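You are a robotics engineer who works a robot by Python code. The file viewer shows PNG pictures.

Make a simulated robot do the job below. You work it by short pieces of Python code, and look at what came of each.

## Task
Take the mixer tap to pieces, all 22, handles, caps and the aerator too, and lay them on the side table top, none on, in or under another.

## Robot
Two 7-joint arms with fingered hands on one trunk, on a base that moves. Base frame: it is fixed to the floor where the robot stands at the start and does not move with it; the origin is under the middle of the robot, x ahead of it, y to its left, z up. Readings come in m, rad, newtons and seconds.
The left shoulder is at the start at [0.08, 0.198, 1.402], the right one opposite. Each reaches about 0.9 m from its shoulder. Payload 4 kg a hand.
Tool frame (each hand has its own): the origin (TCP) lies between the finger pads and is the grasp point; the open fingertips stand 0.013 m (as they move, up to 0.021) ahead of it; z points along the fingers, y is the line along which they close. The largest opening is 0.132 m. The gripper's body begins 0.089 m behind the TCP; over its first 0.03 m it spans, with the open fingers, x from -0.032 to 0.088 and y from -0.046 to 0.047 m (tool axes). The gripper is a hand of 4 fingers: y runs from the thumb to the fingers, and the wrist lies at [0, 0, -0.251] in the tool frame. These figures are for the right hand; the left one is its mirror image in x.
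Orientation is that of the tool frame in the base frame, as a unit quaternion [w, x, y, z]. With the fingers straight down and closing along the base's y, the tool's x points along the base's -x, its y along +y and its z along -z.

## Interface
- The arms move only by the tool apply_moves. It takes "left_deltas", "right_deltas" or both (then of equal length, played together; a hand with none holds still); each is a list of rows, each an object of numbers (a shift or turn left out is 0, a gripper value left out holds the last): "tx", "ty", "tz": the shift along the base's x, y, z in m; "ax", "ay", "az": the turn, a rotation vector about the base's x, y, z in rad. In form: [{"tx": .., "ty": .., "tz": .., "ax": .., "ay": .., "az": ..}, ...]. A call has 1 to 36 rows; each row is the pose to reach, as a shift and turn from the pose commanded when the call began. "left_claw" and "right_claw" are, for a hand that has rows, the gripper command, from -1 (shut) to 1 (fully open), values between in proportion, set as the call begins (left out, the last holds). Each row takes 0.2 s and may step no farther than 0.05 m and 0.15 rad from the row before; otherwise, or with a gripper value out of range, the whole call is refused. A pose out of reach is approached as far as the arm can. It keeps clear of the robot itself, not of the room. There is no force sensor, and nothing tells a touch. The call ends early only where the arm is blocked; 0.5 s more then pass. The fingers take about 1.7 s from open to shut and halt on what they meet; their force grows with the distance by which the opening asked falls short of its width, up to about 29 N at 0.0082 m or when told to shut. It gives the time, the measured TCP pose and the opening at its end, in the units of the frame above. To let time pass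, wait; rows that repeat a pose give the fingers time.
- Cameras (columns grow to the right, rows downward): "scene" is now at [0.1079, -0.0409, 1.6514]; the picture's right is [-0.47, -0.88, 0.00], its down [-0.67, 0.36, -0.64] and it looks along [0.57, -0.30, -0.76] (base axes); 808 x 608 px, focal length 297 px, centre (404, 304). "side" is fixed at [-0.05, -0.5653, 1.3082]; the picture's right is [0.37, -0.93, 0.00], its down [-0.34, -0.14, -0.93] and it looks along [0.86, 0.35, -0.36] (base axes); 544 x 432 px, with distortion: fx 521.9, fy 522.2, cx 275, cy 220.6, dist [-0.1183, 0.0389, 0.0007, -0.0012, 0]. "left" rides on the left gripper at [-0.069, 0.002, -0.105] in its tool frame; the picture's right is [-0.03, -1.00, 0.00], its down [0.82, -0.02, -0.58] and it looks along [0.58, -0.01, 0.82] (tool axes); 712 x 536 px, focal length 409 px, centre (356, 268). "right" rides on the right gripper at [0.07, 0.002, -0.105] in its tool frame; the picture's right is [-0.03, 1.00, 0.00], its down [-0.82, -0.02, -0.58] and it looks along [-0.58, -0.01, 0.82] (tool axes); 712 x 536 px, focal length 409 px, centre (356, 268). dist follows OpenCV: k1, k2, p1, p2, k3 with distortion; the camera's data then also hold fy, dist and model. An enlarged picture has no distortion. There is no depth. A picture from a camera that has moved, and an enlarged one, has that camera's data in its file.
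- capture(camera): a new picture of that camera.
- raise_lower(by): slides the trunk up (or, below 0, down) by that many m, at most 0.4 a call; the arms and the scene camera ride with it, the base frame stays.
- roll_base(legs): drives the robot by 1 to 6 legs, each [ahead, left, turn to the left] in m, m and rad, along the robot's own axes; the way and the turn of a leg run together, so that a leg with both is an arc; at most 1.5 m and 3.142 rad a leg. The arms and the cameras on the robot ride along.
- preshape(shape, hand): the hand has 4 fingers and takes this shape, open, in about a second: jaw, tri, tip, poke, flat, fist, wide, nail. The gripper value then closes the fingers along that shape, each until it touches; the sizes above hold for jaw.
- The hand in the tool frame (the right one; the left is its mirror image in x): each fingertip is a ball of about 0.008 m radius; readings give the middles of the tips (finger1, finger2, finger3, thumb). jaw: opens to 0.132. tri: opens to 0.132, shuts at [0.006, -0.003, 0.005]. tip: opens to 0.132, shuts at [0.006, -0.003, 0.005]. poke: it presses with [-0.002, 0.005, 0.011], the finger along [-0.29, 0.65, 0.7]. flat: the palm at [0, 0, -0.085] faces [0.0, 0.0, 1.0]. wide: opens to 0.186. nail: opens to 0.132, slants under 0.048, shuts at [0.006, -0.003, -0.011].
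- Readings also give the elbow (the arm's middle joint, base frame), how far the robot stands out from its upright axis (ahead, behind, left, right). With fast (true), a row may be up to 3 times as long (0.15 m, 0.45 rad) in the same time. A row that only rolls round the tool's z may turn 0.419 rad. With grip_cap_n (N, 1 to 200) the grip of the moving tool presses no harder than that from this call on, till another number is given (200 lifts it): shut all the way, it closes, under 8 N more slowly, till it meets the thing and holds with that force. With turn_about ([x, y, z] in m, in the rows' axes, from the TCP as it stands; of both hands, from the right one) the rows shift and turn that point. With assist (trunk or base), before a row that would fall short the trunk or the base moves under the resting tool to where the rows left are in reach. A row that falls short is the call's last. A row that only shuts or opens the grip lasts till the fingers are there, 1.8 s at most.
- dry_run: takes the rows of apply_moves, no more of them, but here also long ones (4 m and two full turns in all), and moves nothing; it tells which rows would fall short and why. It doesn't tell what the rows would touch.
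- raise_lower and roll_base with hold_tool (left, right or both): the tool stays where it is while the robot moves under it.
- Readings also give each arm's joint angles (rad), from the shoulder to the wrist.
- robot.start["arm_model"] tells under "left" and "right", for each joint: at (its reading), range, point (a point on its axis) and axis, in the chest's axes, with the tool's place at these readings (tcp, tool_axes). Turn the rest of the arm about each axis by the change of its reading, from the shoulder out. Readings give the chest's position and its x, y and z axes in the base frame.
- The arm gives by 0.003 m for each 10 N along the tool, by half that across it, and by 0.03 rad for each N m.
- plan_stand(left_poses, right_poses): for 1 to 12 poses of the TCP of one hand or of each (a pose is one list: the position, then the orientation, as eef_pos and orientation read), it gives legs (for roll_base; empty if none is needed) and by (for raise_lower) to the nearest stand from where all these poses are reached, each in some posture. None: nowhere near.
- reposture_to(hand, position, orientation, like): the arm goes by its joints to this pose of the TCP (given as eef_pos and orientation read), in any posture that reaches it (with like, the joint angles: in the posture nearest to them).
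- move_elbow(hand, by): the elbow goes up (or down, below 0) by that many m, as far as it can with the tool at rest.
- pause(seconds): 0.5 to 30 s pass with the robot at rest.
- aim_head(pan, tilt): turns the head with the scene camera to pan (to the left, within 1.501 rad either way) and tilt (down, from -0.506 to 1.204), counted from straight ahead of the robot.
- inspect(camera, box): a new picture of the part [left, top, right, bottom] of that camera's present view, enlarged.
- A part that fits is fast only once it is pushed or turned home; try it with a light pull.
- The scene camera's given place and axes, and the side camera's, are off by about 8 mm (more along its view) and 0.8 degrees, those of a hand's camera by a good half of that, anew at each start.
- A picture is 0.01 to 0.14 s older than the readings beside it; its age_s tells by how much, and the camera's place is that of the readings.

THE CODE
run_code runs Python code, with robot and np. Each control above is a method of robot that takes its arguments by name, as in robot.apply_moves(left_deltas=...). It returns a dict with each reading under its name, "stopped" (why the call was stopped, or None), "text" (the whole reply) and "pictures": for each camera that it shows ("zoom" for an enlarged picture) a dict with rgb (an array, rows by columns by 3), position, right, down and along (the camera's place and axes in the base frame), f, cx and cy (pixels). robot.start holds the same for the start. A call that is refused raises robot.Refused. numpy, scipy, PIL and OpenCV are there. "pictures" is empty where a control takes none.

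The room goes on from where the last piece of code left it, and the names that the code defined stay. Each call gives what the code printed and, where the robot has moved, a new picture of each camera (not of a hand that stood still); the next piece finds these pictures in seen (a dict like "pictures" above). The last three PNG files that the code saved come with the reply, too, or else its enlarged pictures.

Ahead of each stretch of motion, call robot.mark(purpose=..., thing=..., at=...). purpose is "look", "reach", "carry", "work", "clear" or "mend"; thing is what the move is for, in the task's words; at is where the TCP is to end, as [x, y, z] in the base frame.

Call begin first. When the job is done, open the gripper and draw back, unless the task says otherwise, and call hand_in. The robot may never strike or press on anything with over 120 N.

Request:
begin()

```text
The code runs in /workdir/runs/start0.
t: 0.0
left_eef_pos: [0.6361, 0.0015, 1.1402]
left_orientation: [-0.001, 0.001, 1.0, 0.001]
left_gripper_width: 0.1319
left_shape: jaw
left_fingertips: [[-0.0175, 0.0739, 0.0045], [0.0175, 0.0736, 0.0043], [0.0176, -0.0743, 0.006], [-0.0189, -0.0741, 0.0056]]
left_joint angles: [-0.339, 0.834, 0.534, 0.656, 1.965, 2.731, -2.41]
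left_elbow: [0.3587, 0.0985, 1.2931]
right_eef_pos: [0.3223, -0.3286, 0.9863]
right_orientation: [0.0, 0.0, 1.0, 0.0]
right_gripper_width: 0.132
right_shape: jaw
right_fingertips: [[0.0179, 0.0742, 0.0048], [-0.0177, 0.0741, 0.0056], [-0.0168, -0.0736, 0.0062], [0.018, -0.0736, 0.0052]]
right_joint angles: [0.496, -0.712, 1.082, 1.677, 1.906, 2.798, -0.161]
right_elbow: [0.0661, -0.1892, 1.1326]
trunk travel left (down, up): [-0.812, 0.028]
robot x, y, heading: [0.0013, 0.0008, -0.0]
stands out: [0.731, 0.275, 0.283, 0.411]
chest position: [0.0048, -0.0009, 1.4022]
chest axes: [[1.0, 0.0, -0.0022], [0.0, 1.0, 0.0008], [0.0022, -0.0008, 1.0]]
head pan, tilt: [-0.49, 0.867]
at 0 s; pictures: scene, right, left, side
```

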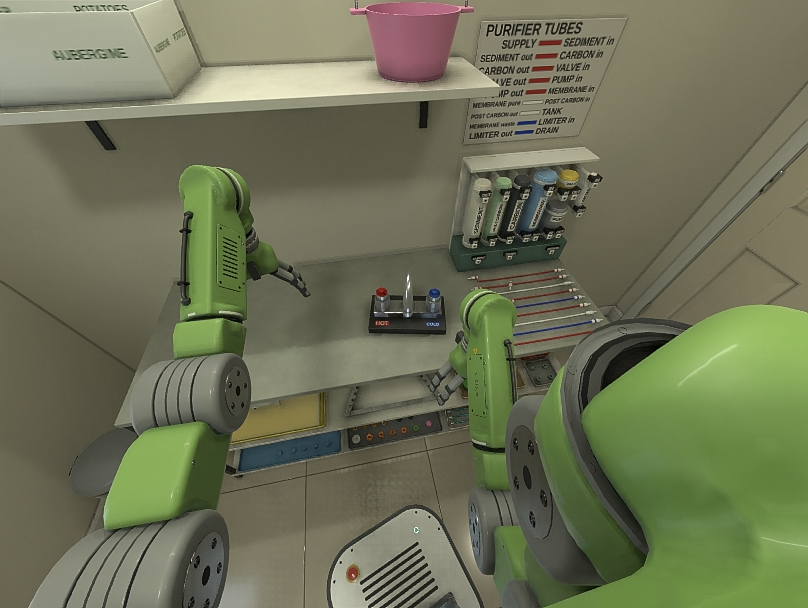

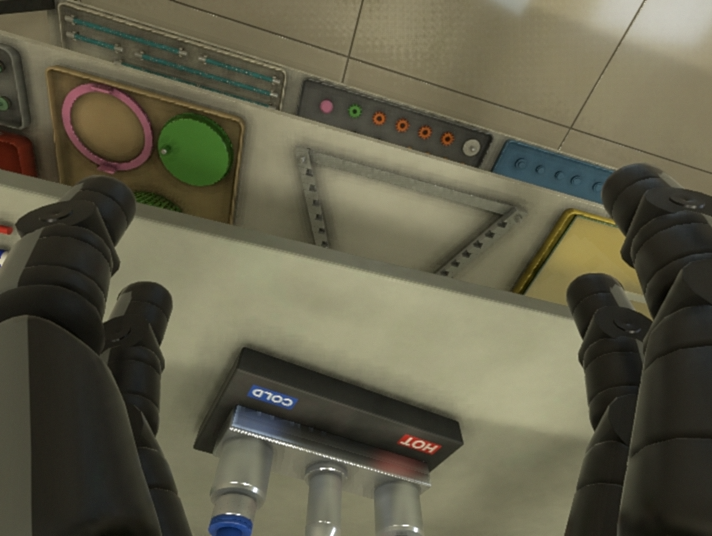

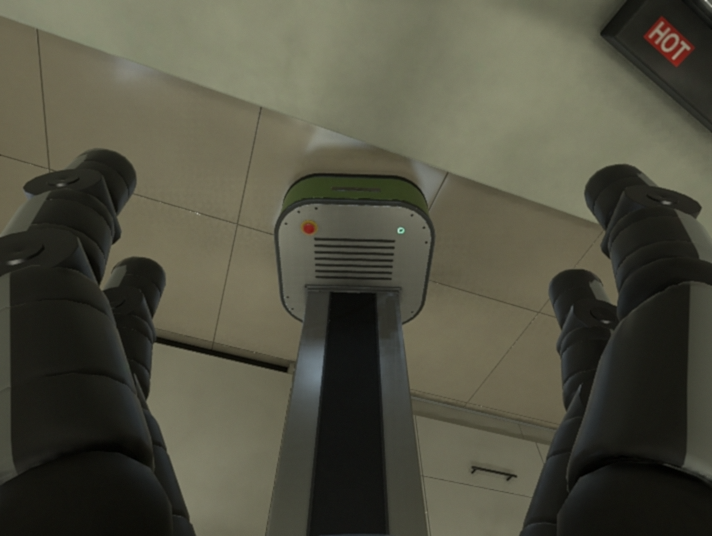

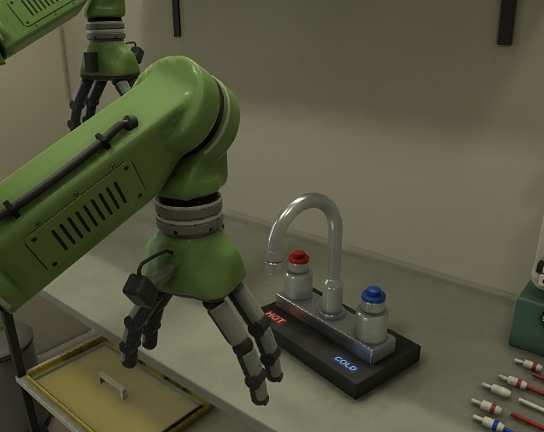

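```python
print(robot.start.keys())
print(robot.start['arm_model'])
from PIL import Image
def sv(p,name):
    Image.fromarray(p['rgb']).save(name)
r=robot.inspect(camera='side',box=[250,180,430,400]); z1=r['pictures']['zoom']; sv(z1,'a.png')
print({k:v for k,v in z1.items() if k!='rgb'}, z1['rgb'].shape)
r=robot.inspect(camera='scene',box=[355,255,465,345]); z2=r['pictures']['zoom']; sv(z2,'b.png')
print({k:v for k,v in z2.items() if k!='rgb'}, z2['rgb'].shape)
r=robot.inspect(camera='right',box=[180,330,480,536]); z3=r['pictures']['zoom']; sv(z3,'c.png')
print({k:v for k,v in z3.items() if k!='rgb'}, z3['rgb'].shape)
for c,p in robot.start['pictures'].items(): print(c,{k:v for k,v in p.items() if k!='rgb'})
```

```text
dict_keys(['stopped', 'text', 't', 'left_eef_pos', 'left_orientation', 'left_gripper_width', 'left_shape', 'left_fingertips', 'left_joint angles', 'left_elbow', 'right_eef_pos', 'right_orientation', 'right_gripper_width', 'right_shape', 'right_fingertips', 'right_joint angles', 'right_elbow', 'trunk travel left (down, up)', 'robot x, y, heading', 'stands out', 'chest position', 'chest axes', 'head pan, tilt', 'pictures', 'arm_model'])
{'left': {'at': [-0.3379, 0.83409, 0.53407, 0.65677, 1.96437, 2.73144, -2.40978], 'range': [[-1.8675, 1.8675], [-1.15192, 2.16421], [-0.45379, 1.65806], [0.03491, 2.56563], [-2.86234, 2.86234], [-2.86234, 2.86234], [-3.00197, 3.00197]], 'point': [[0.0766, 0.1988, 0.1002], [0.0768, 0.1987, 0.0001], [0.1945, 0.1574, -0.1124], [0.3565, 0.1004, -0.1105], [0.4542, 0.0661, -0.0998], [0.6299, 0.0044, -0.0083], [0.6301, 0.0043, -0.0783]], 'axis': [[-0.0022, 0.0008, 1.0], [-0.3315, -0.9434, 0.0], [-0.3315, -0.9434, 0.0], [-0.3315, -0.9434, 0.0], [-0.8469, 0.2976, -0.4408], [-0.646, 0.5791, 0.4973], [-0.0036, 0.0009, 1.0]], 'slides':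 [False, False, False, False, False, False, False], 'tcp': [0.6308, 0.0041, -0.2597], 'tool_axes': [[-1.0, -0.0001, -0.0036], [-0.0001, 1.0, -0.0009], [0.0036, -0.0009, -1.0]]}, 'right': {'at': [0.49498, -0.71297, 1.0821, 1.67656, 1.90538, 2.79829, -0.16092], 'range': [[-1.8675, 1.8675], [-1.15192, 2.16421], [-0.45379, 1.65806], [0.03491, 2.56563], [-2.86234, 2.86234], [-2.86234, 2.86234], [-3.00197, 3.00197]], 'point': [[0.0766, -0.1963, 0.1005], [0.0768, -0.1964, 0.0005], [-0.0195, -0.1443, -0.1268], [0.0637, -0.1892, -0.2702], [0.1546, -0.2382, -0.2574], [0.3167, -0.3258, -0.1621], [0.317, -0.3259, -0.2321]], 'axis': [[0.0022, -0.0008, -1.0], [-0.4751, -0.88, -0.0003], [-0.4751, -0.88, -0.0003], [-0.4751, -0.88, -0.0003], [0.7815, -0.4221, 0.4594], [0.8567, -0.1392, -0.4967], [0.004, -0.0008, -1.0]], 'slides': [False, False, False, False, False, False, False], 'tcp': [0.3177, -0.326, -0.4134], 'tool_axes': [[-1.0, 0.0001, -0.0039], [0.0001, 1.0, -0.0008], [0.004, -0.0008, -1.0]]}}
{'position': array([-0.05  , -0.5653,  1.3082]), 'right': array([ 0.371 , -0.9286,  0.    ]), 'down': array([-0.3379, -0.135 , -0.9315]), 'along': array([ 0.865 ,  0.3456, -0.3638]), 'f': 1010.4, 'cx': 142.5, 'cy': 79.6, 'age_s': 0.033} (435, 544, 3)
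{'position': array([ 0.1079, -0.0409,  1.6514]), 'right': array([-4.704e-01, -8.824e-01,  3.000e-04]), 'down': array([-0.6747,  0.3594, -0.6447]), 'along': array([ 0.5688, -0.3035, -0.7644]), 'f': 2009.3, 'cx': 363.5, 'cy': 331.0, 'age_s': 0.049} (608, 808, 3)
{'position': array([ 0.255 , -0.3266,  1.0898]), 'right': array([2.460e-02, 9.997e-01, 4.000e-04]), 'down': array([ 0.8168, -0.0204,  0.5766]), 'along': array([ 0.5765, -0.0139, -0.8171]), 'f': 971.2, 'cx': 417.7, 'cy': -100.1, 'age_s': 0.031} (536, 712, 3)
scene {'position': array([ 0.1079, -0.0409,  1.6514]), 'right': array([-4.704e-01, -8.824e-01,  3.000e-04]), 'down': array([-0.6747,  0.3594, -0.6447]), 'along': array([ 0.5688, -0.3035, -0.7644]), 'f': 297.4, 'cx': 404.0, 'cy': 304.0, 'age_s': 0.049}
right {'position': array([ 0.255 , -0.3266,  1.0898]), 'right': array([2.460e-02, 9.997e-01, 4.000e-04]), 'down': array([ 0.8168, -0.0204,  0.5766]), 'along': array([ 0.5765, -0.0139, -0.8171]), 'f': 409.2, 'cx': 356.0, 'cy': 268.0, 'age_s': 0.031}
left {'position': array([0.7063, 0.0046, 1.2451]), 'right': array([ 0.0259, -0.9997, -0.0016]), 'down': array([-0.8154, -0.0221,  0.5784]), 'along': array([-0.5783, -0.0137, -0.8157]), 'f': 409.2, 'cx': 356.0, 'cy': 268.0, 'age_s': 0.023}
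side {'position': array([-0.05  , -0.5653,  1.3082]), 'right': array([ 0.371 , -0.9286,  0.    ]), 'down': array([-0.3379, -0.135 , -0.9315]), 'along': array([ 0.865 ,  0.3456, -0.3638]), 'f': 521.9, 'cx': 275.0, 'cy': 220.6, 'fy': 522.2, 'dist': array([-0.1183,  0.0389,  0.0007, -0.0012,  0.    ]), 'model': 'radial', 'age_s': 0.033}
at 0 s; pictures: a.png, b.png, c.png
```

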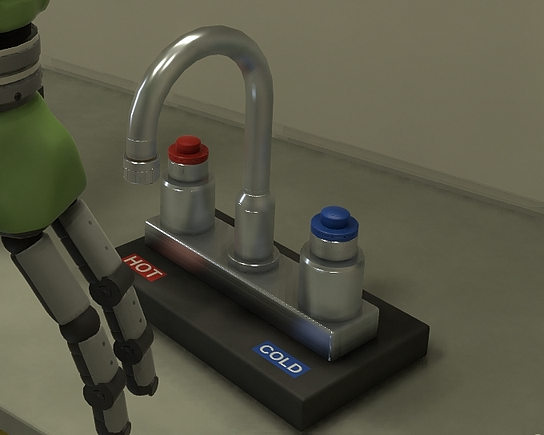

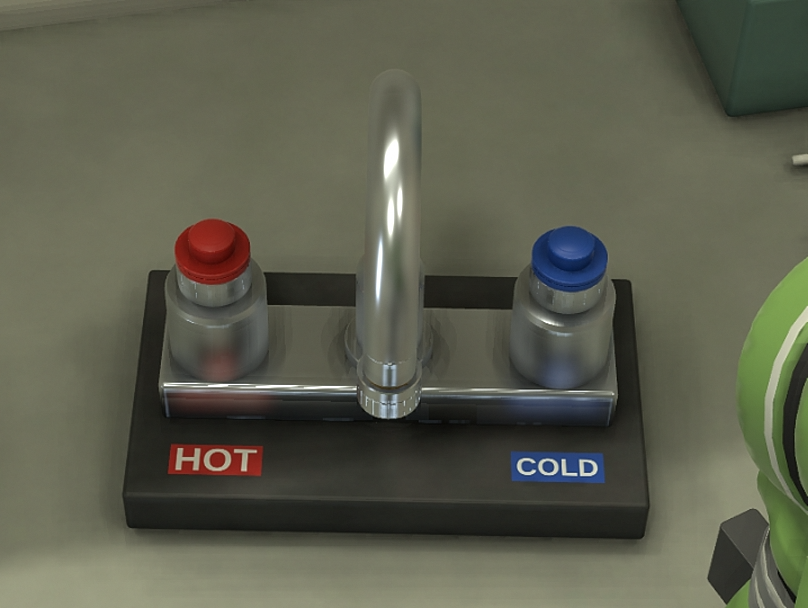

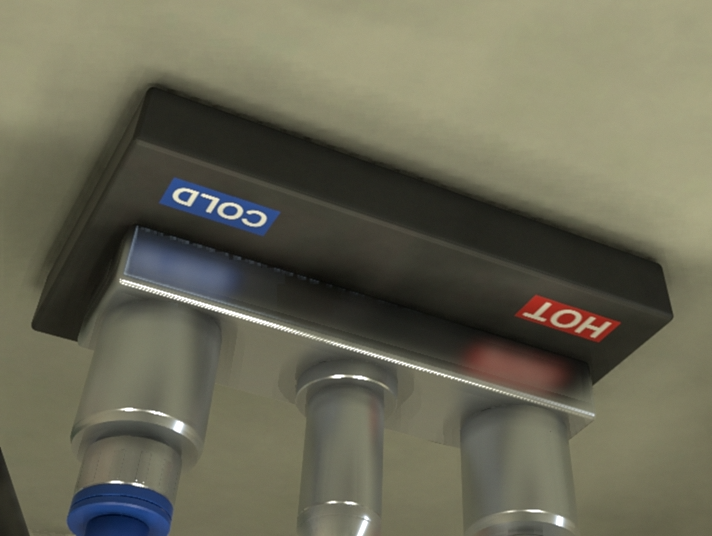

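```python
def zoom(cam,box,name):
    z=robot.inspect(camera=cam,box=box)['pictures']['zoom']; sv(z,name); return z
za=zoom('side',[255,235,335,305],'a.png')
zb=zoom('side',[330,275,410,365],'b.png')
zc=zoom('scene',[100,220,640,480],'c.png')
```

```text
at 0 s; pictures: a.png, b.png, c.png
```

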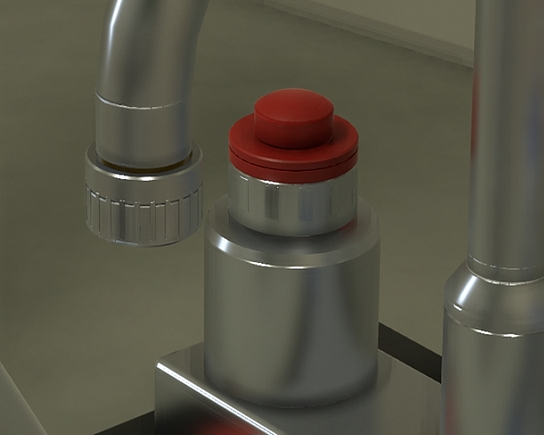

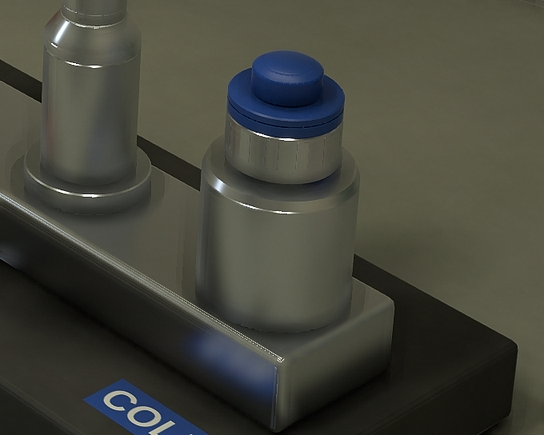

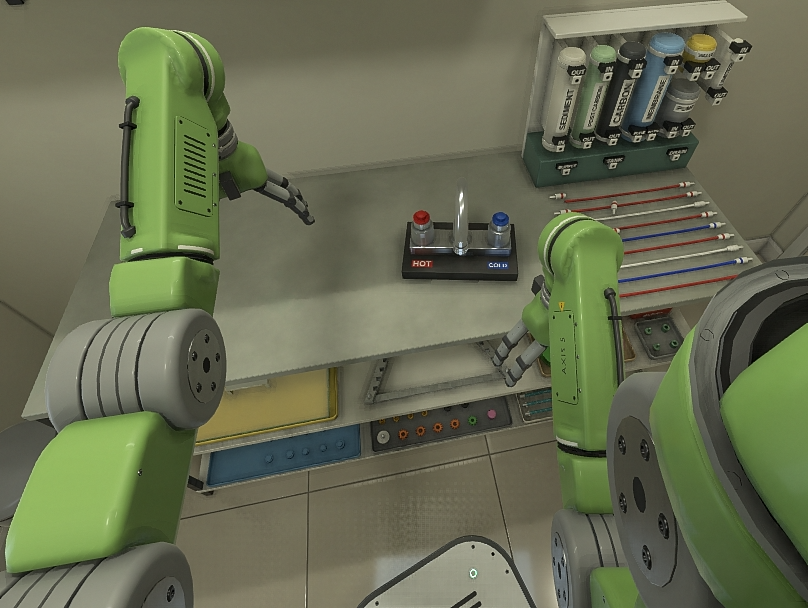

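```python
from scipy.spatial.transform import Rotation as Rot
def ray(p,u,v):
    d=p['along']+p['right']*(u-p['cx'])/p['f']+p['down']*(v-p['cy'])/p['f']
    return np.array(p['position']),d/np.linalg.norm(d)
def tri(*obs):
    A=np.zeros((3,3));b=np.zeros(3);R=[]
    for p,u,v in obs:
        o,d=ray(p,u,v);M=np.eye(3)-np.outer(d,d);A+=M;b+=M@o;R.append((o,M))
    x=np.linalg.solve(A,b)
    return x.round(4),[round(float(np.linalg.norm(M@(x-o))),4) for o,M in R]
def onz(p,u,v,z):
    o,d=ray(p,u,v);return (o+d*(z-o[2])/d[2]).round(4)
def proj(p,x):
    d=np.array(x)-p['position'];w=d@p['along']
    return np.array([p['cx']+p['f']*(d@p['right'])/w,p['cy']+p['f']*(d@p['down'])/w]).round(1)
print('red',tri((z2,211,236),(z1,188,141)))
print('blue',tri((z2,571,241),(z1,335,212)))
print('FRtop',tri((z2,648,505),(z1,303,400),(z3,135,140)))
print('FRtop',tri((z2,648,505),(z1,303,400)),tri((z2,648,505),(z3,135,140)),tri((z1,303,400),(z3,135,140)))
print('FLtop',tri((z2,124,493),(z3,672,316)))
print('BRtop',tri((z2,631,279),(z1,429,325),(z3,33,325)))
print('FRbot',tri((z2,644,538),(z1,303,431),(z3,150,87)))
print('aer',tri((z2,389,400),(z1,141,176)))
print('apex',tri((z2,394,100),(z1,208,27)))
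print('body FR top',tri((z2,616,392),(z1,333,331),(z3,120,279)))
print('body FL top',tri((z2,162,383),(z1,146,222),(z3,595,414)))
s0=robot.start['pictures']['scene']
for uv in [(116,426),(250,403),(430,370),(600,345),(180,282),(450,247),(300,266)]:
    print(uv,onz(s0,*uv,0.80))
```

```text
red (array([ 0.7413, -0.2934,  0.9215]), [0.0005, 0.0005])
blue (array([ 0.6512, -0.4464,  0.9258]), [0.0003, 0.0003])
FRtop (array([ 0.5614, -0.4486,  0.8169]), [0.0033, 0.0018, 0.0042])
FRtop (array([ 0.5627, -0.4481,  0.8126]), [0.0011, 0.0011]) (array([ 0.5559, -0.4447,  0.825 ]), [0.0032, 0.0032]) (array([ 0.5605, -0.4498,  0.819 ]), [0.0027, 0.0027])
FLtop (array([ 0.6876, -0.2141,  0.824 ]), [0.0019, 0.0019])
BRtop (array([ 0.6921, -0.5234,  0.8183]), [0.0027, 0.0027, 0.0042])
FRbot (array([ 0.5616, -0.4497,  0.7874]), [0.0037, 0.0013, 0.0036])
aer (array([ 0.5843, -0.3085,  0.9608]), [0.0027, 0.0027])
apex (array([ 0.6464, -0.342 ,  1.0676]), [0.0019, 0.0019])
body FR top (array([ 0.6115, -0.4579,  0.8475]), [0.003, 0.0022, 0.004])
body FL top (array([ 0.7289, -0.2549,  0.8432]), [0.0016, 0.0063, 0.007])
(116, 426) [0.7263 0.5369 0.8   ]
(250, 403) [0.619  0.1965 0.8   ]
(430, 370) [ 0.4625 -0.3232  0.8   ]
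(600, 345) [ 0.2733 -0.8747  0.8   ]
(180, 282) [1.2634 0.3564 0.8   ]
(450, 247) [ 0.9388 -0.717   0.8   ]
(300, 266) [ 1.1308 -0.0919  0.8   ]
at 0 s; pictures: none, as the robot has not moved
```

```python
l0=robot.start['pictures']['left']; r0=robot.start['pictures']['right']
print('led',tri((s0,416,530),(l0,401,230)),'estop',tri((s0,353,573),(l0,309,228)))
for uv in [(356,200),(276,240),(432,240),(356,174)]: print(uv,onz(l0,*uv,0.25))
# table edge from three cameras
for z in (0.78,0.79,0.80):
    P=[onz(s0,116,426,z),onz(s0,250,403,z),onz(s0,430,370,z),onz(l0,0,16,z),onz(l0,590,222,z),onz(r0,0,190,z),onz(r0,560,322,z)]
    n=np.array([0.952,-0.306,0]);l=np.array([0.306,0.952,0])
    print(z,[(round(p@n,3),round(p@l,3)) for p in P])
for uv in [(468,277),(475,290),(515,345),(455,270),(565,268)]:
    p=onz(s0,*uv,0.79);print(uv,round(p@n,3),round(p@l,3))
zd=zoom('scene',[60,380,480,520],'a.png')
ze=zoom('scene',[440,230,640,380],'b.png')
zf=zoom('side',[0,200,290,432],'c.png')
```

```text
led (array([ 0.1498, -0.1218,  0.2784]), [0.0088, 0.0088]) estop (array([0.148 , 0.1275, 0.2757]), [0.008, 0.008])
(356, 200) [ 0.2231 -0.0063  0.25  ]
(276, 240) [0.0923 0.2179 0.25  ]
(432, 240) [ 0.1042 -0.2255  0.25  ]
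(356, 174) [ 0.2961 -0.0044  0.25  ]
0.78 [(np.float64(0.537), np.float64(0.751)), (np.float64(0.539), np.float64(0.385)), (np.float64(0.549), np.float64(-0.17)), (np.float64(0.528), np.float64(0.538)), (np.float64(0.528), np.float64(-0.148)), (np.float64(0.56), np.float64(-0.472)), (np.float64(0.558), np.float64(0.048))]
0.79 [(np.float64(0.532), np.float64(0.742)), (np.float64(0.534), np.float64(0.381)), (np.float64(0.544), np.float64(-0.168)), (np.float64(0.531), np.float64(0.531)), (np.float64(0.531), np.float64(-0.14)), (np.float64(0.553), np.float64(-0.464)), (np.float64(0.551), np.float64(0.039))]
0.8 [(np.float64(0.527), np.float64(0.733)), (np.float64(0.529), np.float64(0.376)), (np.float64(0.539), np.float64(-0.166)), (np.float64(0.534), np.float64(0.524)), (np.float64(0.534), np.float64(-0.133)), (np.float64(0.546), np.float64(-0.456)), (np.float64(0.544), np.float64(0.03))]
(468, 277) 0.926 -0.42
(475, 290) 0.851 -0.424
(515, 345) 0.584 -0.474
(455, 270) 0.976 -0.379
(565, 268) 0.905 -0.839
at 0 s; pictures: a.png, b.png, c.png
```

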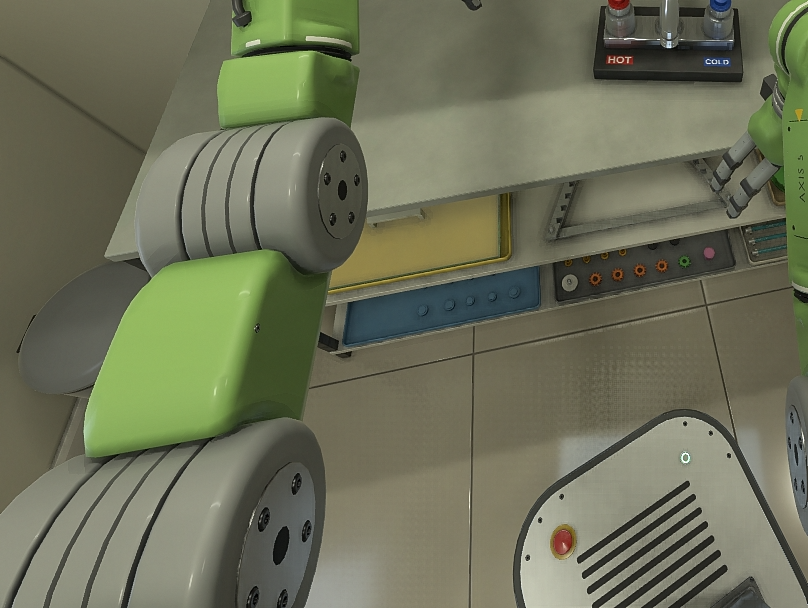

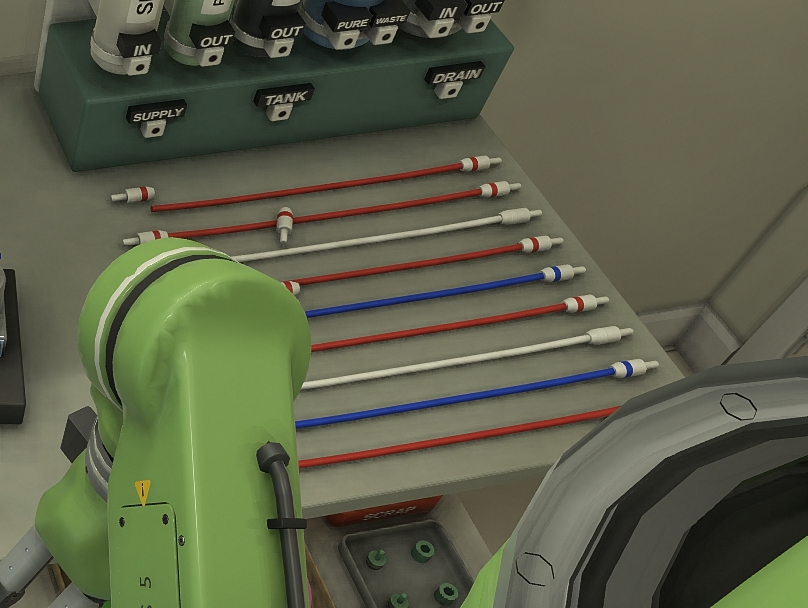

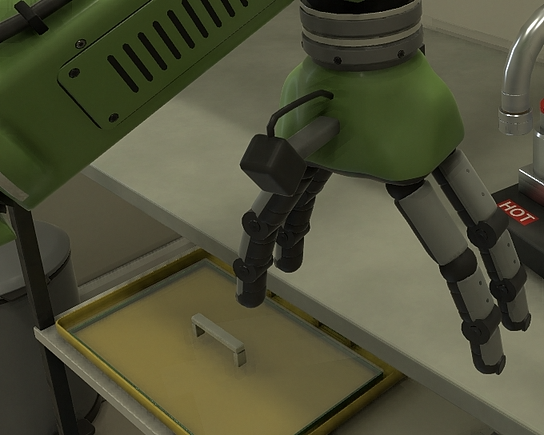

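```python
zd=zoom('left',[130,300,600,536],'a.png')
AM=robot.start['arm_model']
def fk(hand,q):
    m=AM[hand];R=np.eye(3);t=np.zeros(3);pts=[]
    for i in range(7):
        a=np.array(m['axis'][i]);a=a/np.linalg.norm(a);p=np.array(m['point'][i])
        pts.append(R@p+t)
        Ri=Rot.from_rotvec(a*(q[i]-m['at'][i])).as_matrix()
        t=t+R@(p-Ri@p);R=R@Ri
    return R@np.array(m['tcp'])+t, R@np.array(m['tool_axes']).T, np.array(pts)
for h in ('left','right'):
    p,R,pts=fk(h,robot.start[h+'_joint angles']);print(p+robot.start['chest position'],R.round(3))
import inspect as _i
print([m for m in dir(robot) if not m.startswith('_')])
for m in ('apply_moves','dry_run','mark','plan_stand','preshape'):
    try: print(m,_i.signature(getattr(robot,m)),getattr(robot,m).__doc__)
    except Exception as e: print(m,e)
```

```text
[0.6352623  0.00257769 1.1421911 ] [[-1.     0.002  0.003]
 [ 0.002  1.    -0.001]
 [-0.003 -0.001 -1.   ]]
[ 0.32280682 -0.32729242  0.98915431] [[-1.     0.001  0.005]
 [ 0.001  1.    -0.001]
 [-0.005 -0.001 -1.   ]]
['Refused', 'start']
apply_moves (**given) None
dry_run (**given) None
mark (**given) None
plan_stand (**given) None
preshape (**given) None
at 0 s; pictures: a.png
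```

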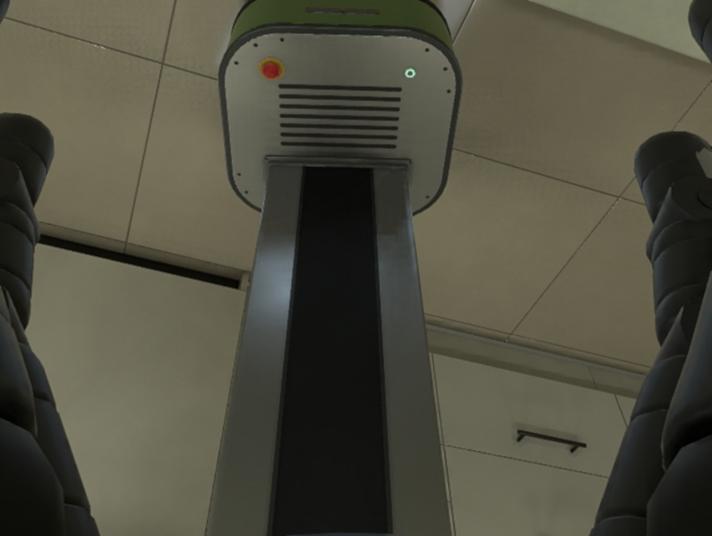

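```python
zg=zoom('side',[130,0,544,120],'a.png')
zh=zoom('scene',[0,40,520,180],'b.png')
import cv2
sd=robot.start['pictures']['side']
def und(u,v):
    K=np.array([[sd['f'],0,sd['cx']],[0,sd['fy'],sd['cy']],[0,0,1]])
    x=cv2.undistortPoints(np.array([[[u,v]]],float),K,sd['dist'])[0,0]
    return x[0]*sd['f']+sd['cx'],x[1]*sd['f']+sd['cy']
for a,b in (((112,150),(177,36)),((423,128),(505,44))):
    p,e=tri((s0,*a),(sd,*und(*b)));print(p,e,p@n,p@l)
def onn(p,u,v,nn):
    o,d=ray(p,u,v);x=o+d*(nn-o@n)/(d@n);return x.round(3),round(x@l,3)
print(onn(s0,450,57,1.11),onn(s0,200,68,1.11))
for z in (1.42,1.45,1.48):
    for uv in ((492,86),(0,110),(250,98)):
        p=onz(s0,*uv,z);print(z,uv,round(p@n,3),round(p@l,3))
```

```text
[1.3307 0.2946 1.2676] [0.0025, 0.0025] 1.1766788000000001 0.6876534
[ 1.0207 -0.5966  1.2765] [0.0027, 0.0027] 1.1542659999999998 -0.25562900000000005
(array([ 0.961, -0.637,  1.467]), np.float64(-0.313)) (array([ 1.157, -0.029,  1.465]), np.float64(0.327))
1.42 (492, 86) 1.014 -0.407
1.42 (0, 110) 1.034 0.756
1.42 (250, 98) 1.023 0.213
1.45 (492, 86) 0.898 -0.355
1.45 (0, 110) 0.915 0.657
1.45 (250, 98) 0.905 0.184
1.48 (492, 86) 0.781 -0.303
1.48 (0, 110) 0.796 0.558
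1.48 (250, 98) 0.788 0.156
at 0 s; pictures: a.png, b.png
```

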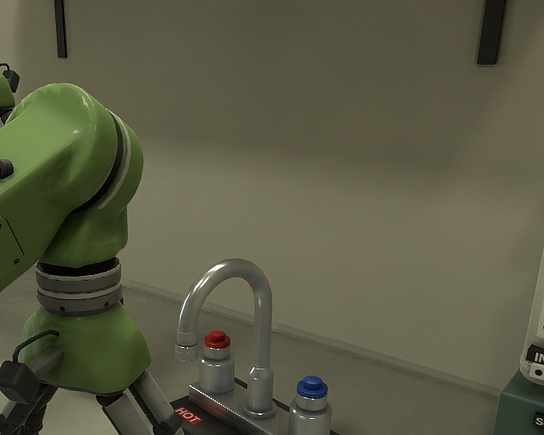

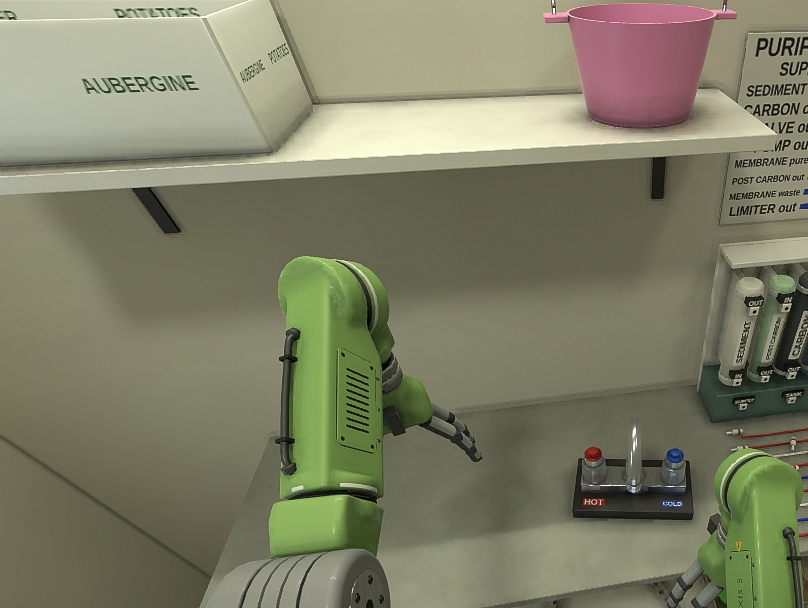

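```python
from scipy.optimize import least_squares
from scipy.spatial.transform import Slerp
n=np.array([np.cos(-0.318),np.sin(-0.318),0]); l=np.array([-n[1],n[0],0]); Z=np.array([0,0,1.])
def NL(a,b,z): return a*n+b*l+z*Z
def toNL(p): return np.array([p@n,p@l,p[2]]).round(4)
def q2R(q): return Rot.from_quat([q[1],q[2],q[3],q[0]]).as_matrix()
def R2q(R):
    x=Rot.from_matrix(R).as_quat();return [float(x[3]),float(x[0]),float(x[1]),float(x[2])]
def Rz(a): return Rot.from_rotvec([0,0,a]).as_matrix()
RD=np.diag([-1.,1,-1])
def down(yaw): return Rz(yaw)@RD
def ik(hand,p,R,chest,head,q0=None,tries=1):
    C=Rz(head);pl=C.T@(np.array(p)-chest);Rl=C.T@R
    rg=np.array(AM[hand]['range']);best=None
    rs=np.random.RandomState(0)
    for k in range(tries):
        qi=np.array(AM[hand]['at'] if q0 is None else q0) if k==0 else rs.uniform(rg[:,0],rg[:,1])
        qi=np.clip(qi,rg[:,0]+.031,rg[:,1]-.031)
        def f(q):
            a,b,_=fk(hand,q);return np.r_[a-pl,0.2*Rot.from_matrix(b@Rl.T).as_rotvec(),2e-4*(q-qi)]
        s=least_squares(f,qi,bounds=(rg[:,0]+.03,rg[:,1]-.03),max_nfev=80)
        e=np.linalg.norm(s.fun[:6])
        if best is None or e<best[0]: best=(e,s.x)
        if e<5e-4:break
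    return round(best[0],4),best[1].round(2)
cold=np.array([0.651,-0.446,0.92]);hot=np.array([0.741,-0.293,0.92])
print(toNL(cold),toNL(hot))
for cz in (1.40,1.32,1.25):
  ch=NL(0.205,-0.08,cz)
  print('chest z',cz)
  for h,p in (('right',cold),('right',cold-[0,0,.08]),('right',cold+[0,0,.15]),('right',hot-[0,0,.08]),('left',hot-[0,0,.08]),('left',hot+[0,0,.15]),('left',NL(.8,.25,.8)),('left',NL(.6,.1,.8)),('right',NL(.59,-.15,.8)),('right',NL(.85,-.35,.8))):
    print(h,toNL(p),ik(h,p,down(-0.318),ch,-0.318))
```

```text
[ 0.7578 -0.2201  0.92  ] [ 0.7955 -0.0466  0.92  ]
chest z 1.4
right [ 0.7578 -0.2201  0.92  ] (np.float64(0.0), array([-0.12,  0.22,  0.49,  1.1 ,  2.31,  2.28,  0.86]))
right [ 0.7578 -0.2201  0.84  ] (np.float64(0.0), array([-0.12,  0.27,  0.36,  0.94,  2.52,  1.92,  1.07]))
right [ 0.7578 -0.2201  1.07  ] (np.float64(0.0), array([-0.12,  0.13,  1.1 ,  0.82,  1.87,  2.83,  0.42]))
right [ 0.7955 -0.0466  0.84  ] (np.float64(0.0), array([-0.42,  0.88, -0.05,  0.47,  2.69,  1.55,  1.54]))
left [ 0.7955 -0.0466  0.84  ] (np.float64(0.0), array([-0.31,  0.64,  0.11,  0.68,  2.61,  1.73, -1.79]))
left [ 0.7955 -0.0466  1.07  ] (np.float64(0.0), array([-0.31,  0.5 ,  0.65,  0.87,  1.95,  2.74, -2.45]))
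left [0.8  0.25 0.8 ] (np.float64(0.0), array([ 0.25,  0.75, -0.01,  0.52,  2.7 ,  1.5 , -2.26]))
left [0.6 0.1 0.8] (np.float64(0.0), array([-0.06, -0.27,  0.4 ,  1.48,  2.5 ,  1.96, -2.16]))
right [ 0.59 -0.15  0.8 ] (np.float64(0.0), array([-0.39, -0.28,  0.51,  1.35,  2.52,  1.93,  1.34]))
right [ 0.85 -0.35  0.8 ] (np.float64(0.0166), array([ 0.13,  1.01, -0.21,  0.33,  2.79,  1.26,  1.09]))
chest z 1.32
right [ 0.7578 -0.2201  0.92  ] (np.float64(0.0), array([-0.12,  0.24,  0.6 ,  1.18,  1.98,  2.71,  0.53]))
right [ 0.7578 -0.2201  0.84  ] (np.float64(0.0), array([-0.12,  0.22,  0.49,  1.1 ,  2.31,  2.28,  0.86]))
right [ 0.7578 -0.2201  1.07  ] (np.float64(0.0), array([-0.12,  0.18,  1.52,  0.36,  1.88,  2.83,  0.42]))
right [ 0.7955 -0.0466  0.84  ] (np.float64(0.0), array([-0.42,  0.66,  0.22,  0.75,  2.48,  1.99,  1.33]))
left [ 0.7955 -0.0466  0.84  ] (np.float64(0.0), array([-0.31,  0.53,  0.28,  0.89,  2.42,  2.11, -1.98]))
left [ 0.7955 -0.0466  1.07  ] (np.float64(0.0), array([-0.31,  0.53,  1.05,  0.48,  1.88,  2.83, -2.53]))
left [0.8  0.25 0.8 ] (np.float64(0.0), array([ 0.25,  0.53,  0.25,  0.81,  2.51,  1.94, -2.45]))
left [0.6 0.1 0.8] (np.float64(0.0), array([-0.06, -0.27,  0.41,  1.72,  2.25,  2.38, -2.41]))
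right [ 0.59 -0.15  0.8 ] (np.float64(0.0), array([-0.39, -0.32,  0.59,  1.55,  2.3 ,  2.3 ,  1.12]))
right [ 0.85 -0.35  0.8 ] (np.float64(0.0), array([0.13, 0.82, 0.06, 0.56, 2.61, 1.73, 0.91]))
chest z 1.25
right [ 0.7578 -0.2201  0.92  ] (np.float64(0.0), array([-0.12,  0.13,  1.1 ,  0.82,  1.87,  2.83,  0.42]))
right [ 0.7578 -0.2201  0.84  ] (np.float64(0.0), array([-0.12,  0.23,  0.58,  1.18,  2.04,  2.65,  0.58]))
right [ 0.7578 -0.2201  1.07  ] (np.float64(0.0127), array([-0.12,  0.38,  1.63,  0.06,  1.87,  2.83,  0.42]))
right [ 0.7955 -0.0466  0.84  ] (np.float64(0.0), array([-0.42,  0.64,  0.33,  0.86,  2.3 ,  2.31,  1.15]))
left [ 0.7955 -0.0466  0.84  ] (np.float64(0.0), array([-0.31,  0.51,  0.4 ,  0.97,  2.22,  2.42, -2.18]))
left [ 0.7955 -0.0466  1.07  ] (np.float64(0.0), array([-0.31,  0.69,  1.23,  0.14,  1.87,  2.83, -2.53]))
left [0.8  0.25 0.8 ] (np.float64(0.0), array([ 0.25,  0.47,  0.4 ,  0.91,  2.34,  2.24, -2.62]))
left [0.6 0.1 0.8] (np.float64(0.0), array([-0.06, -0.39,  0.74,  1.67,  1.96,  2.74, -2.69]))
right [ 0.59 -0.15  0.8 ] (np.float64(0.0), array([-0.39, -0.29,  0.65,  1.68,  1.91,  2.79,  0.73]))
right [ 0.85 -0.35  0.8 ] (np.float64(0.0), array([0.13, 0.7 , 0.25, 0.73, 2.44, 2.07, 0.74]))
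at 0 s; pictures: none, as the robot has not moved
```

```python
S={'r':robot.start}
CMD={}
def meas(h,r=None):
    r=r or S['r'];return np.array(r[h+'_eef_pos']),q2R(r[h+'_orientation'])
def sync(h=None):
    for k in ([h] if h else ['left','right']): CMD[k]=meas(k)
sync()
def upd(r):
    if 'left_eef_pos' in r: S['r']=r
    if r.get('stopped'): print('STOPPED:',r['stopped'])
    return r
def rv(Ra,Rb): return Rot.from_matrix(Ra@Rb.T).as_rotvec()
def dense(h,wps,start=None):
    # wps: list of (pos, R) or (pos, R, spin) ; spin = extra turn about base z, for turns over pi
    p0,R0=start or CMD[h];P=[p0];Rs=[R0]
    for w in wps:
        p1=np.array(w[0],float);R1=w[1] if w[1] is not None else Rs[-1];sp=w[2] if len(w)>2 else 0.
        pa,Ra=P[-1],Rs[-1];d=rv(Rz(-sp)@R1,Ra)
        m=max(2,int(max(np.linalg.norm(p1-pa)/0.001,(np.linalg.norm(d)+abs(sp))/0.004)))
        for t in np.linspace(0,1,m+1)[1:]:
            P.append(pa+(p1-pa)*t);Rs.append(Rz(sp*t)@Rot.from_rotvec(d*t).as_matrix()@Ra)
    return np.array(P),np.array(Rs)
def poses(h,wps,step=0.04,astep=0.14,N=None,start=None):
    P,Rs=dense(h,wps,start)
    dp=np.linalg.norm(np.diff(P,axis=0),axis=1)/step
    da=np.linalg.norm((Rot.from_matrix(Rs[1:])*Rot.from_matrix(Rs[:-1]).inv()).as_rotvec(),axis=1)/astep
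    s=np.r_[0,np.cumsum(np.maximum(dp,da))]
    N=N or max(1,int(np.ceil(s[-1]*1.02)))
    idx=[min(len(s)-1,int(np.searchsorted(s,s[-1]*k/N-1e-9))) for k in range(1,N+1)];idx[-1]=len(s)-1
    return [(P[i],Rs[i]) for i in idx]
def rows(h,ps):
    p0,R0=CMD[h];out=[]
    for p,R in ps:
        d=p-p0;a=rv(R,R0);out.append(dict(tx=float(d[0]),ty=float(d[1]),tz=float(d[2]),ax=float(a[0]),ay=float(a[1]),az=float(a[2])))
    return out
def play(ps,claw=None,**kw):
    # ps: dict hand -> list of poses
    N=max(len(v) for v in ps.values());ps={h:v+[v[-1]]*(N-len(v)) for h,v in ps.items()}
    for i in range(0,N,36):
        a={h+'_deltas':rows(h,v[i:i+36]) for h,v in ps.items()}
        if claw and i==0: a.update({h+'_claw':float(c) for h,c in claw.items()})
        r=upd(robot.apply_moves(**a,**kw))
        for h,v in ps.items(): CMD[h]=v[i:i+36][-1]
        if r.get('stopped'): print(r['text']);break
    return r
def go(h,wps,claw=None,step=0.04,astep=0.14,**kw):
    return play({h:poses(h,wps,step,astep)},None if claw is None else {h:claw},**kw)
def st(h):
    p,R=meas(h);r=S['r']
    print(h,'t',r['t'],'pos',p.round(4),'NL',toNL(p),'dev mm',((p-CMD[h][0])*1e3).round(1),'rot dev',rv(R,CMD[h][1]).round(3),'w',r[h+'_gripper_width'],'q',r[h+'_joint angles'])
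def mark(purpose,thing,at): robot.mark(purpose=purpose,thing=thing,at=[round(float(x),4) for x in at])
tgt=np.array([0.45,0.24,1.02])
mark('reach','mixer tap',tgt)
r=go('left',[(tgt,down(np.pi),np.pi)]);st('left')
th=-0.318;V=np.array([[np.sin(th),-(1-np.cos(th))],[1-np.cos(th),np.sin(th)]])/th
leg=np.linalg.solve(V,NL(0.195,-0.08,0)[:2])
mark('reach','mixer tap',NL(0.517,-0.409,0.986))
r=upd(robot.roll_base(legs=[[float(leg[0]),float(leg[1]),th]]));sync()
r=upd(robot.aim_head(pan=-0.05,tilt=0.95));print(r['text'])
```

```text
left t 5.8 pos [0.4488 0.2425 1.02  ] NL [0.3505 0.3707 1.02  ] dev mm [-1.2  2.5  0. ] rot dev [0.002 0.004 0.002] w 0.1319 q [0.12, -0.321, 1.03, 1.353, 1.826, 2.88, 0.136]
t: 9.3
left_eef_pos: [0.6605, -0.0477, 1.0202]
left_orientation: [-0.001, 0.987, -0.158, -0.002]
left_gripper_width: 0.1319
left_shape: jaw
left_fingertips: [[-0.0175, 0.0739, 0.0045], [0.0175, 0.0736, 0.0043], [0.0176, -0.0743, 0.006], [-0.0189, -0.0741, 0.0056]]
left_joint angles: [0.119, -0.318, 1.028, 1.351, 1.826, 2.88, 0.138]
left_elbow: [0.3801, 0.0073, 1.1615]
right_eef_pos: [0.3627, -0.5482, 0.9863]
right_orientation: [-0.001, 0.16, 0.987, 0.001]
right_gripper_width: 0.132
right_shape: jaw
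right_fingertips: [[0.0179, 0.0742, 0.0048], [-0.0177, 0.0741, 0.0056], [-0.0168, -0.0736, 0.0062], [0.018, -0.0736, 0.0052]]
right_joint angles: [0.492, -0.613, 0.895, 1.752, 1.934, 2.766, -0.129]
right_elbow: [0.1627, -0.3371, 1.1344]
trunk travel left (down, up): [-0.832, 0.008]
robot x, y, heading: [0.1603, -0.1353, -0.318]
stands out: [0.501, 0.275, 0.325, 0.41]
chest position: [0.161, -0.1366, 1.4227]
chest axes: [[0.9494, -0.3139, -0.0014], [0.3139, 0.9494, 0.0002], [0.0013, -0.0006, 1.0]]
head pan, tilt: [-0.051, 0.949]
at 9 s; pictures: scene, right, left, side
```

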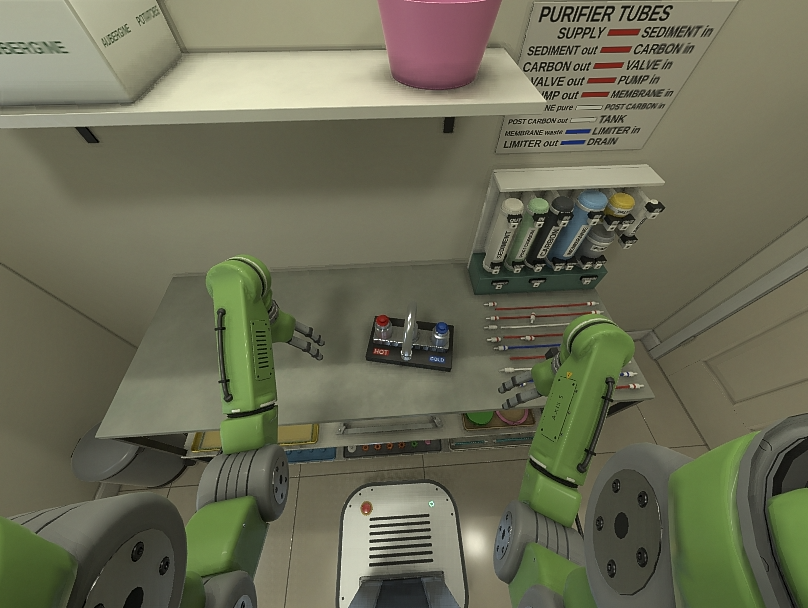

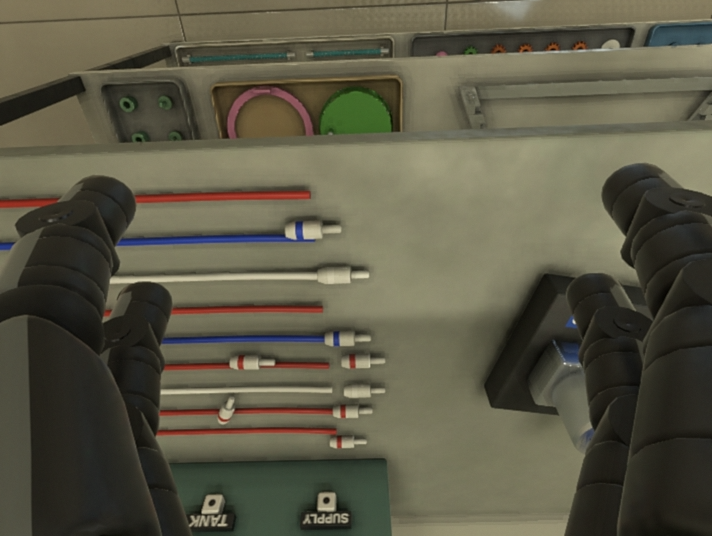

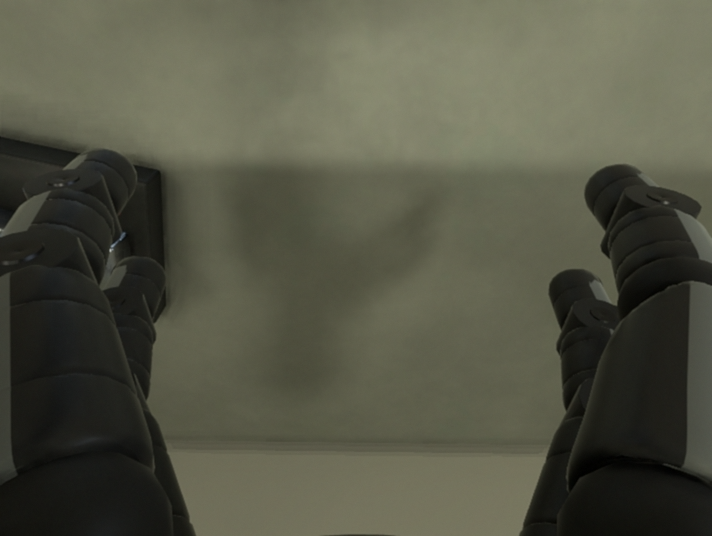

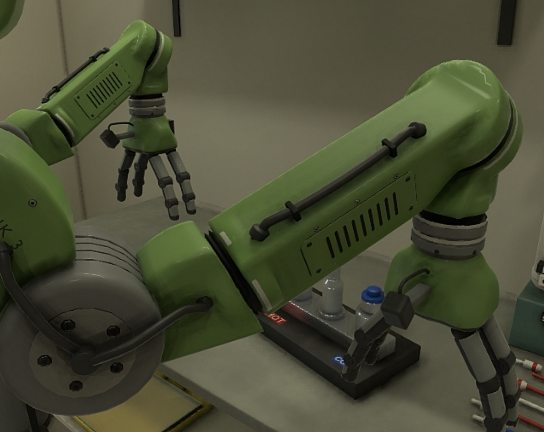

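```python
PICS={}
PICS['r0']=r0;PICS['s0']=s0
PICS['s1']=seen['scene'];PICS['r1']=seen['right']
tyaw=np.arctan2(-0.509,0.861)   # tap normal
n2=np.array([np.cos(tyaw),np.sin(tyaw),0]);l2=np.array([-n2[1],n2[0],0])
tgt=np.array([0.651,-0.446,0.99])
mark('reach','cold cap',tgt)
r=go('right',[(np.array([0.52,-0.51,1.01]),down(0.4)),(tgt,down(tyaw+np.pi/2))],claw=0.1);st('right')
print(r['right_fingertips'])
z4=zoom('right',[236,220,476,480],'a.png')
z5=zoom('side',[250,180,430,400],'b.png')
```

```text
right t 12.5 pos [ 0.6495 -0.4448  0.9896] NL [ 0.756  -0.2194  0.9896] dev mm [-1.5  1.2 -0.4] rot dev [ 0.001 -0.002  0.001] w 0.0727 q [-0.122, 0.182, 0.696, 1.023, 2.206, 2.435, -0.599]
[[0.0182, 0.0438, 0.0054], [-0.0181, 0.0441, 0.0052], [-0.018, -0.044, 0.0047], [0.0184, -0.045, 0.0062]]
at 13 s; pictures: scene, right, side, a.png, b.png
```

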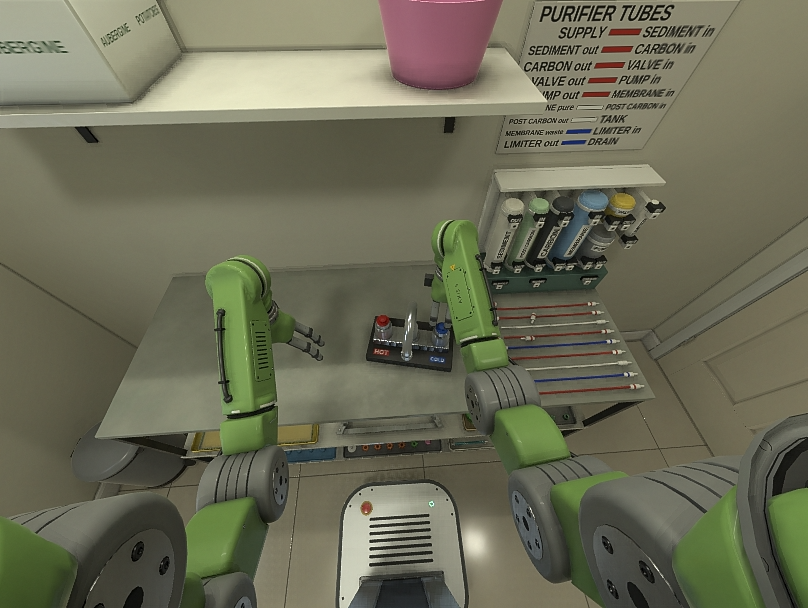

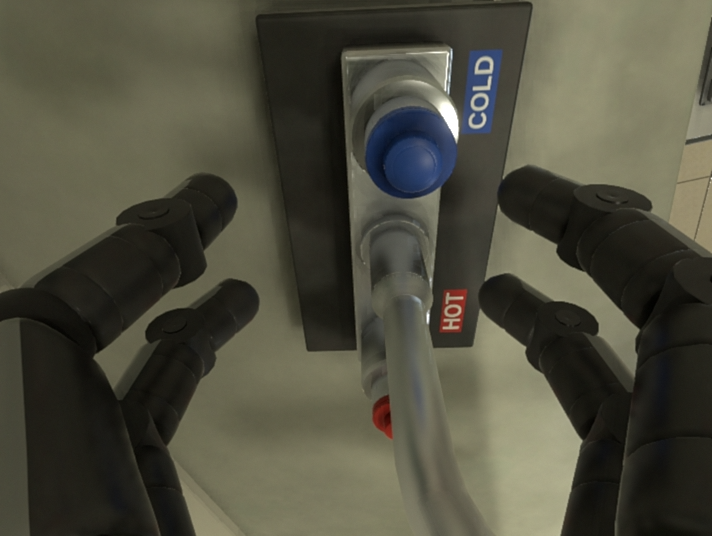

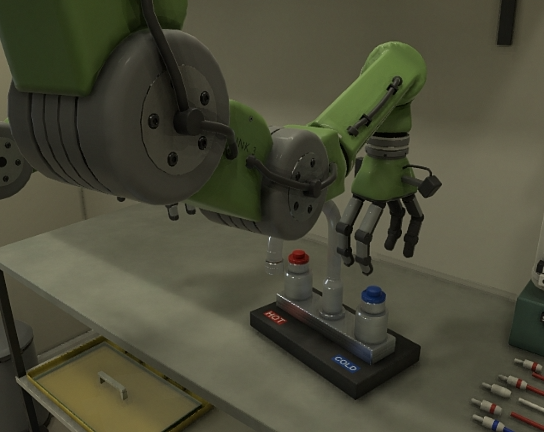

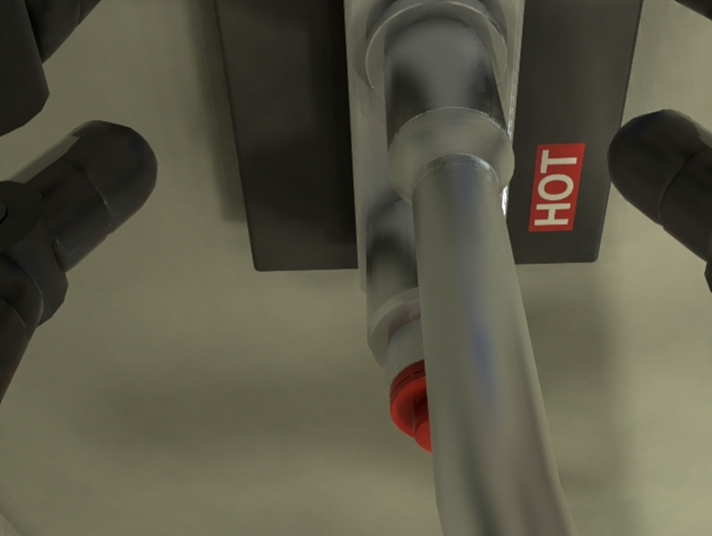

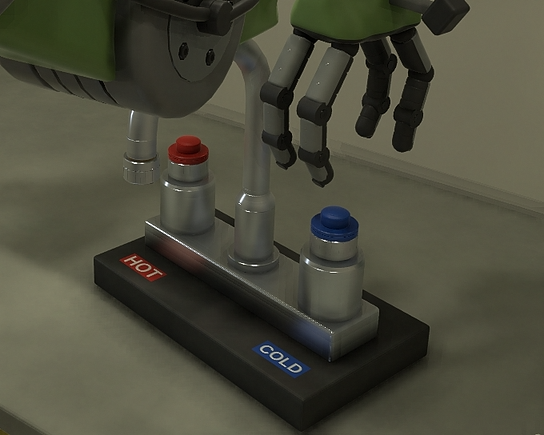

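```python
PICS['r2']=seen['right']
z6=zoom('right',[300,0,560,210],'a.png')
z7=zoom('scene',[355,295,465,380],'b.png')
z8=zoom('side',[245,295,375,400],'c.png')
```

```text
at 13 s; pictures: a.png, b.png, c.png
```

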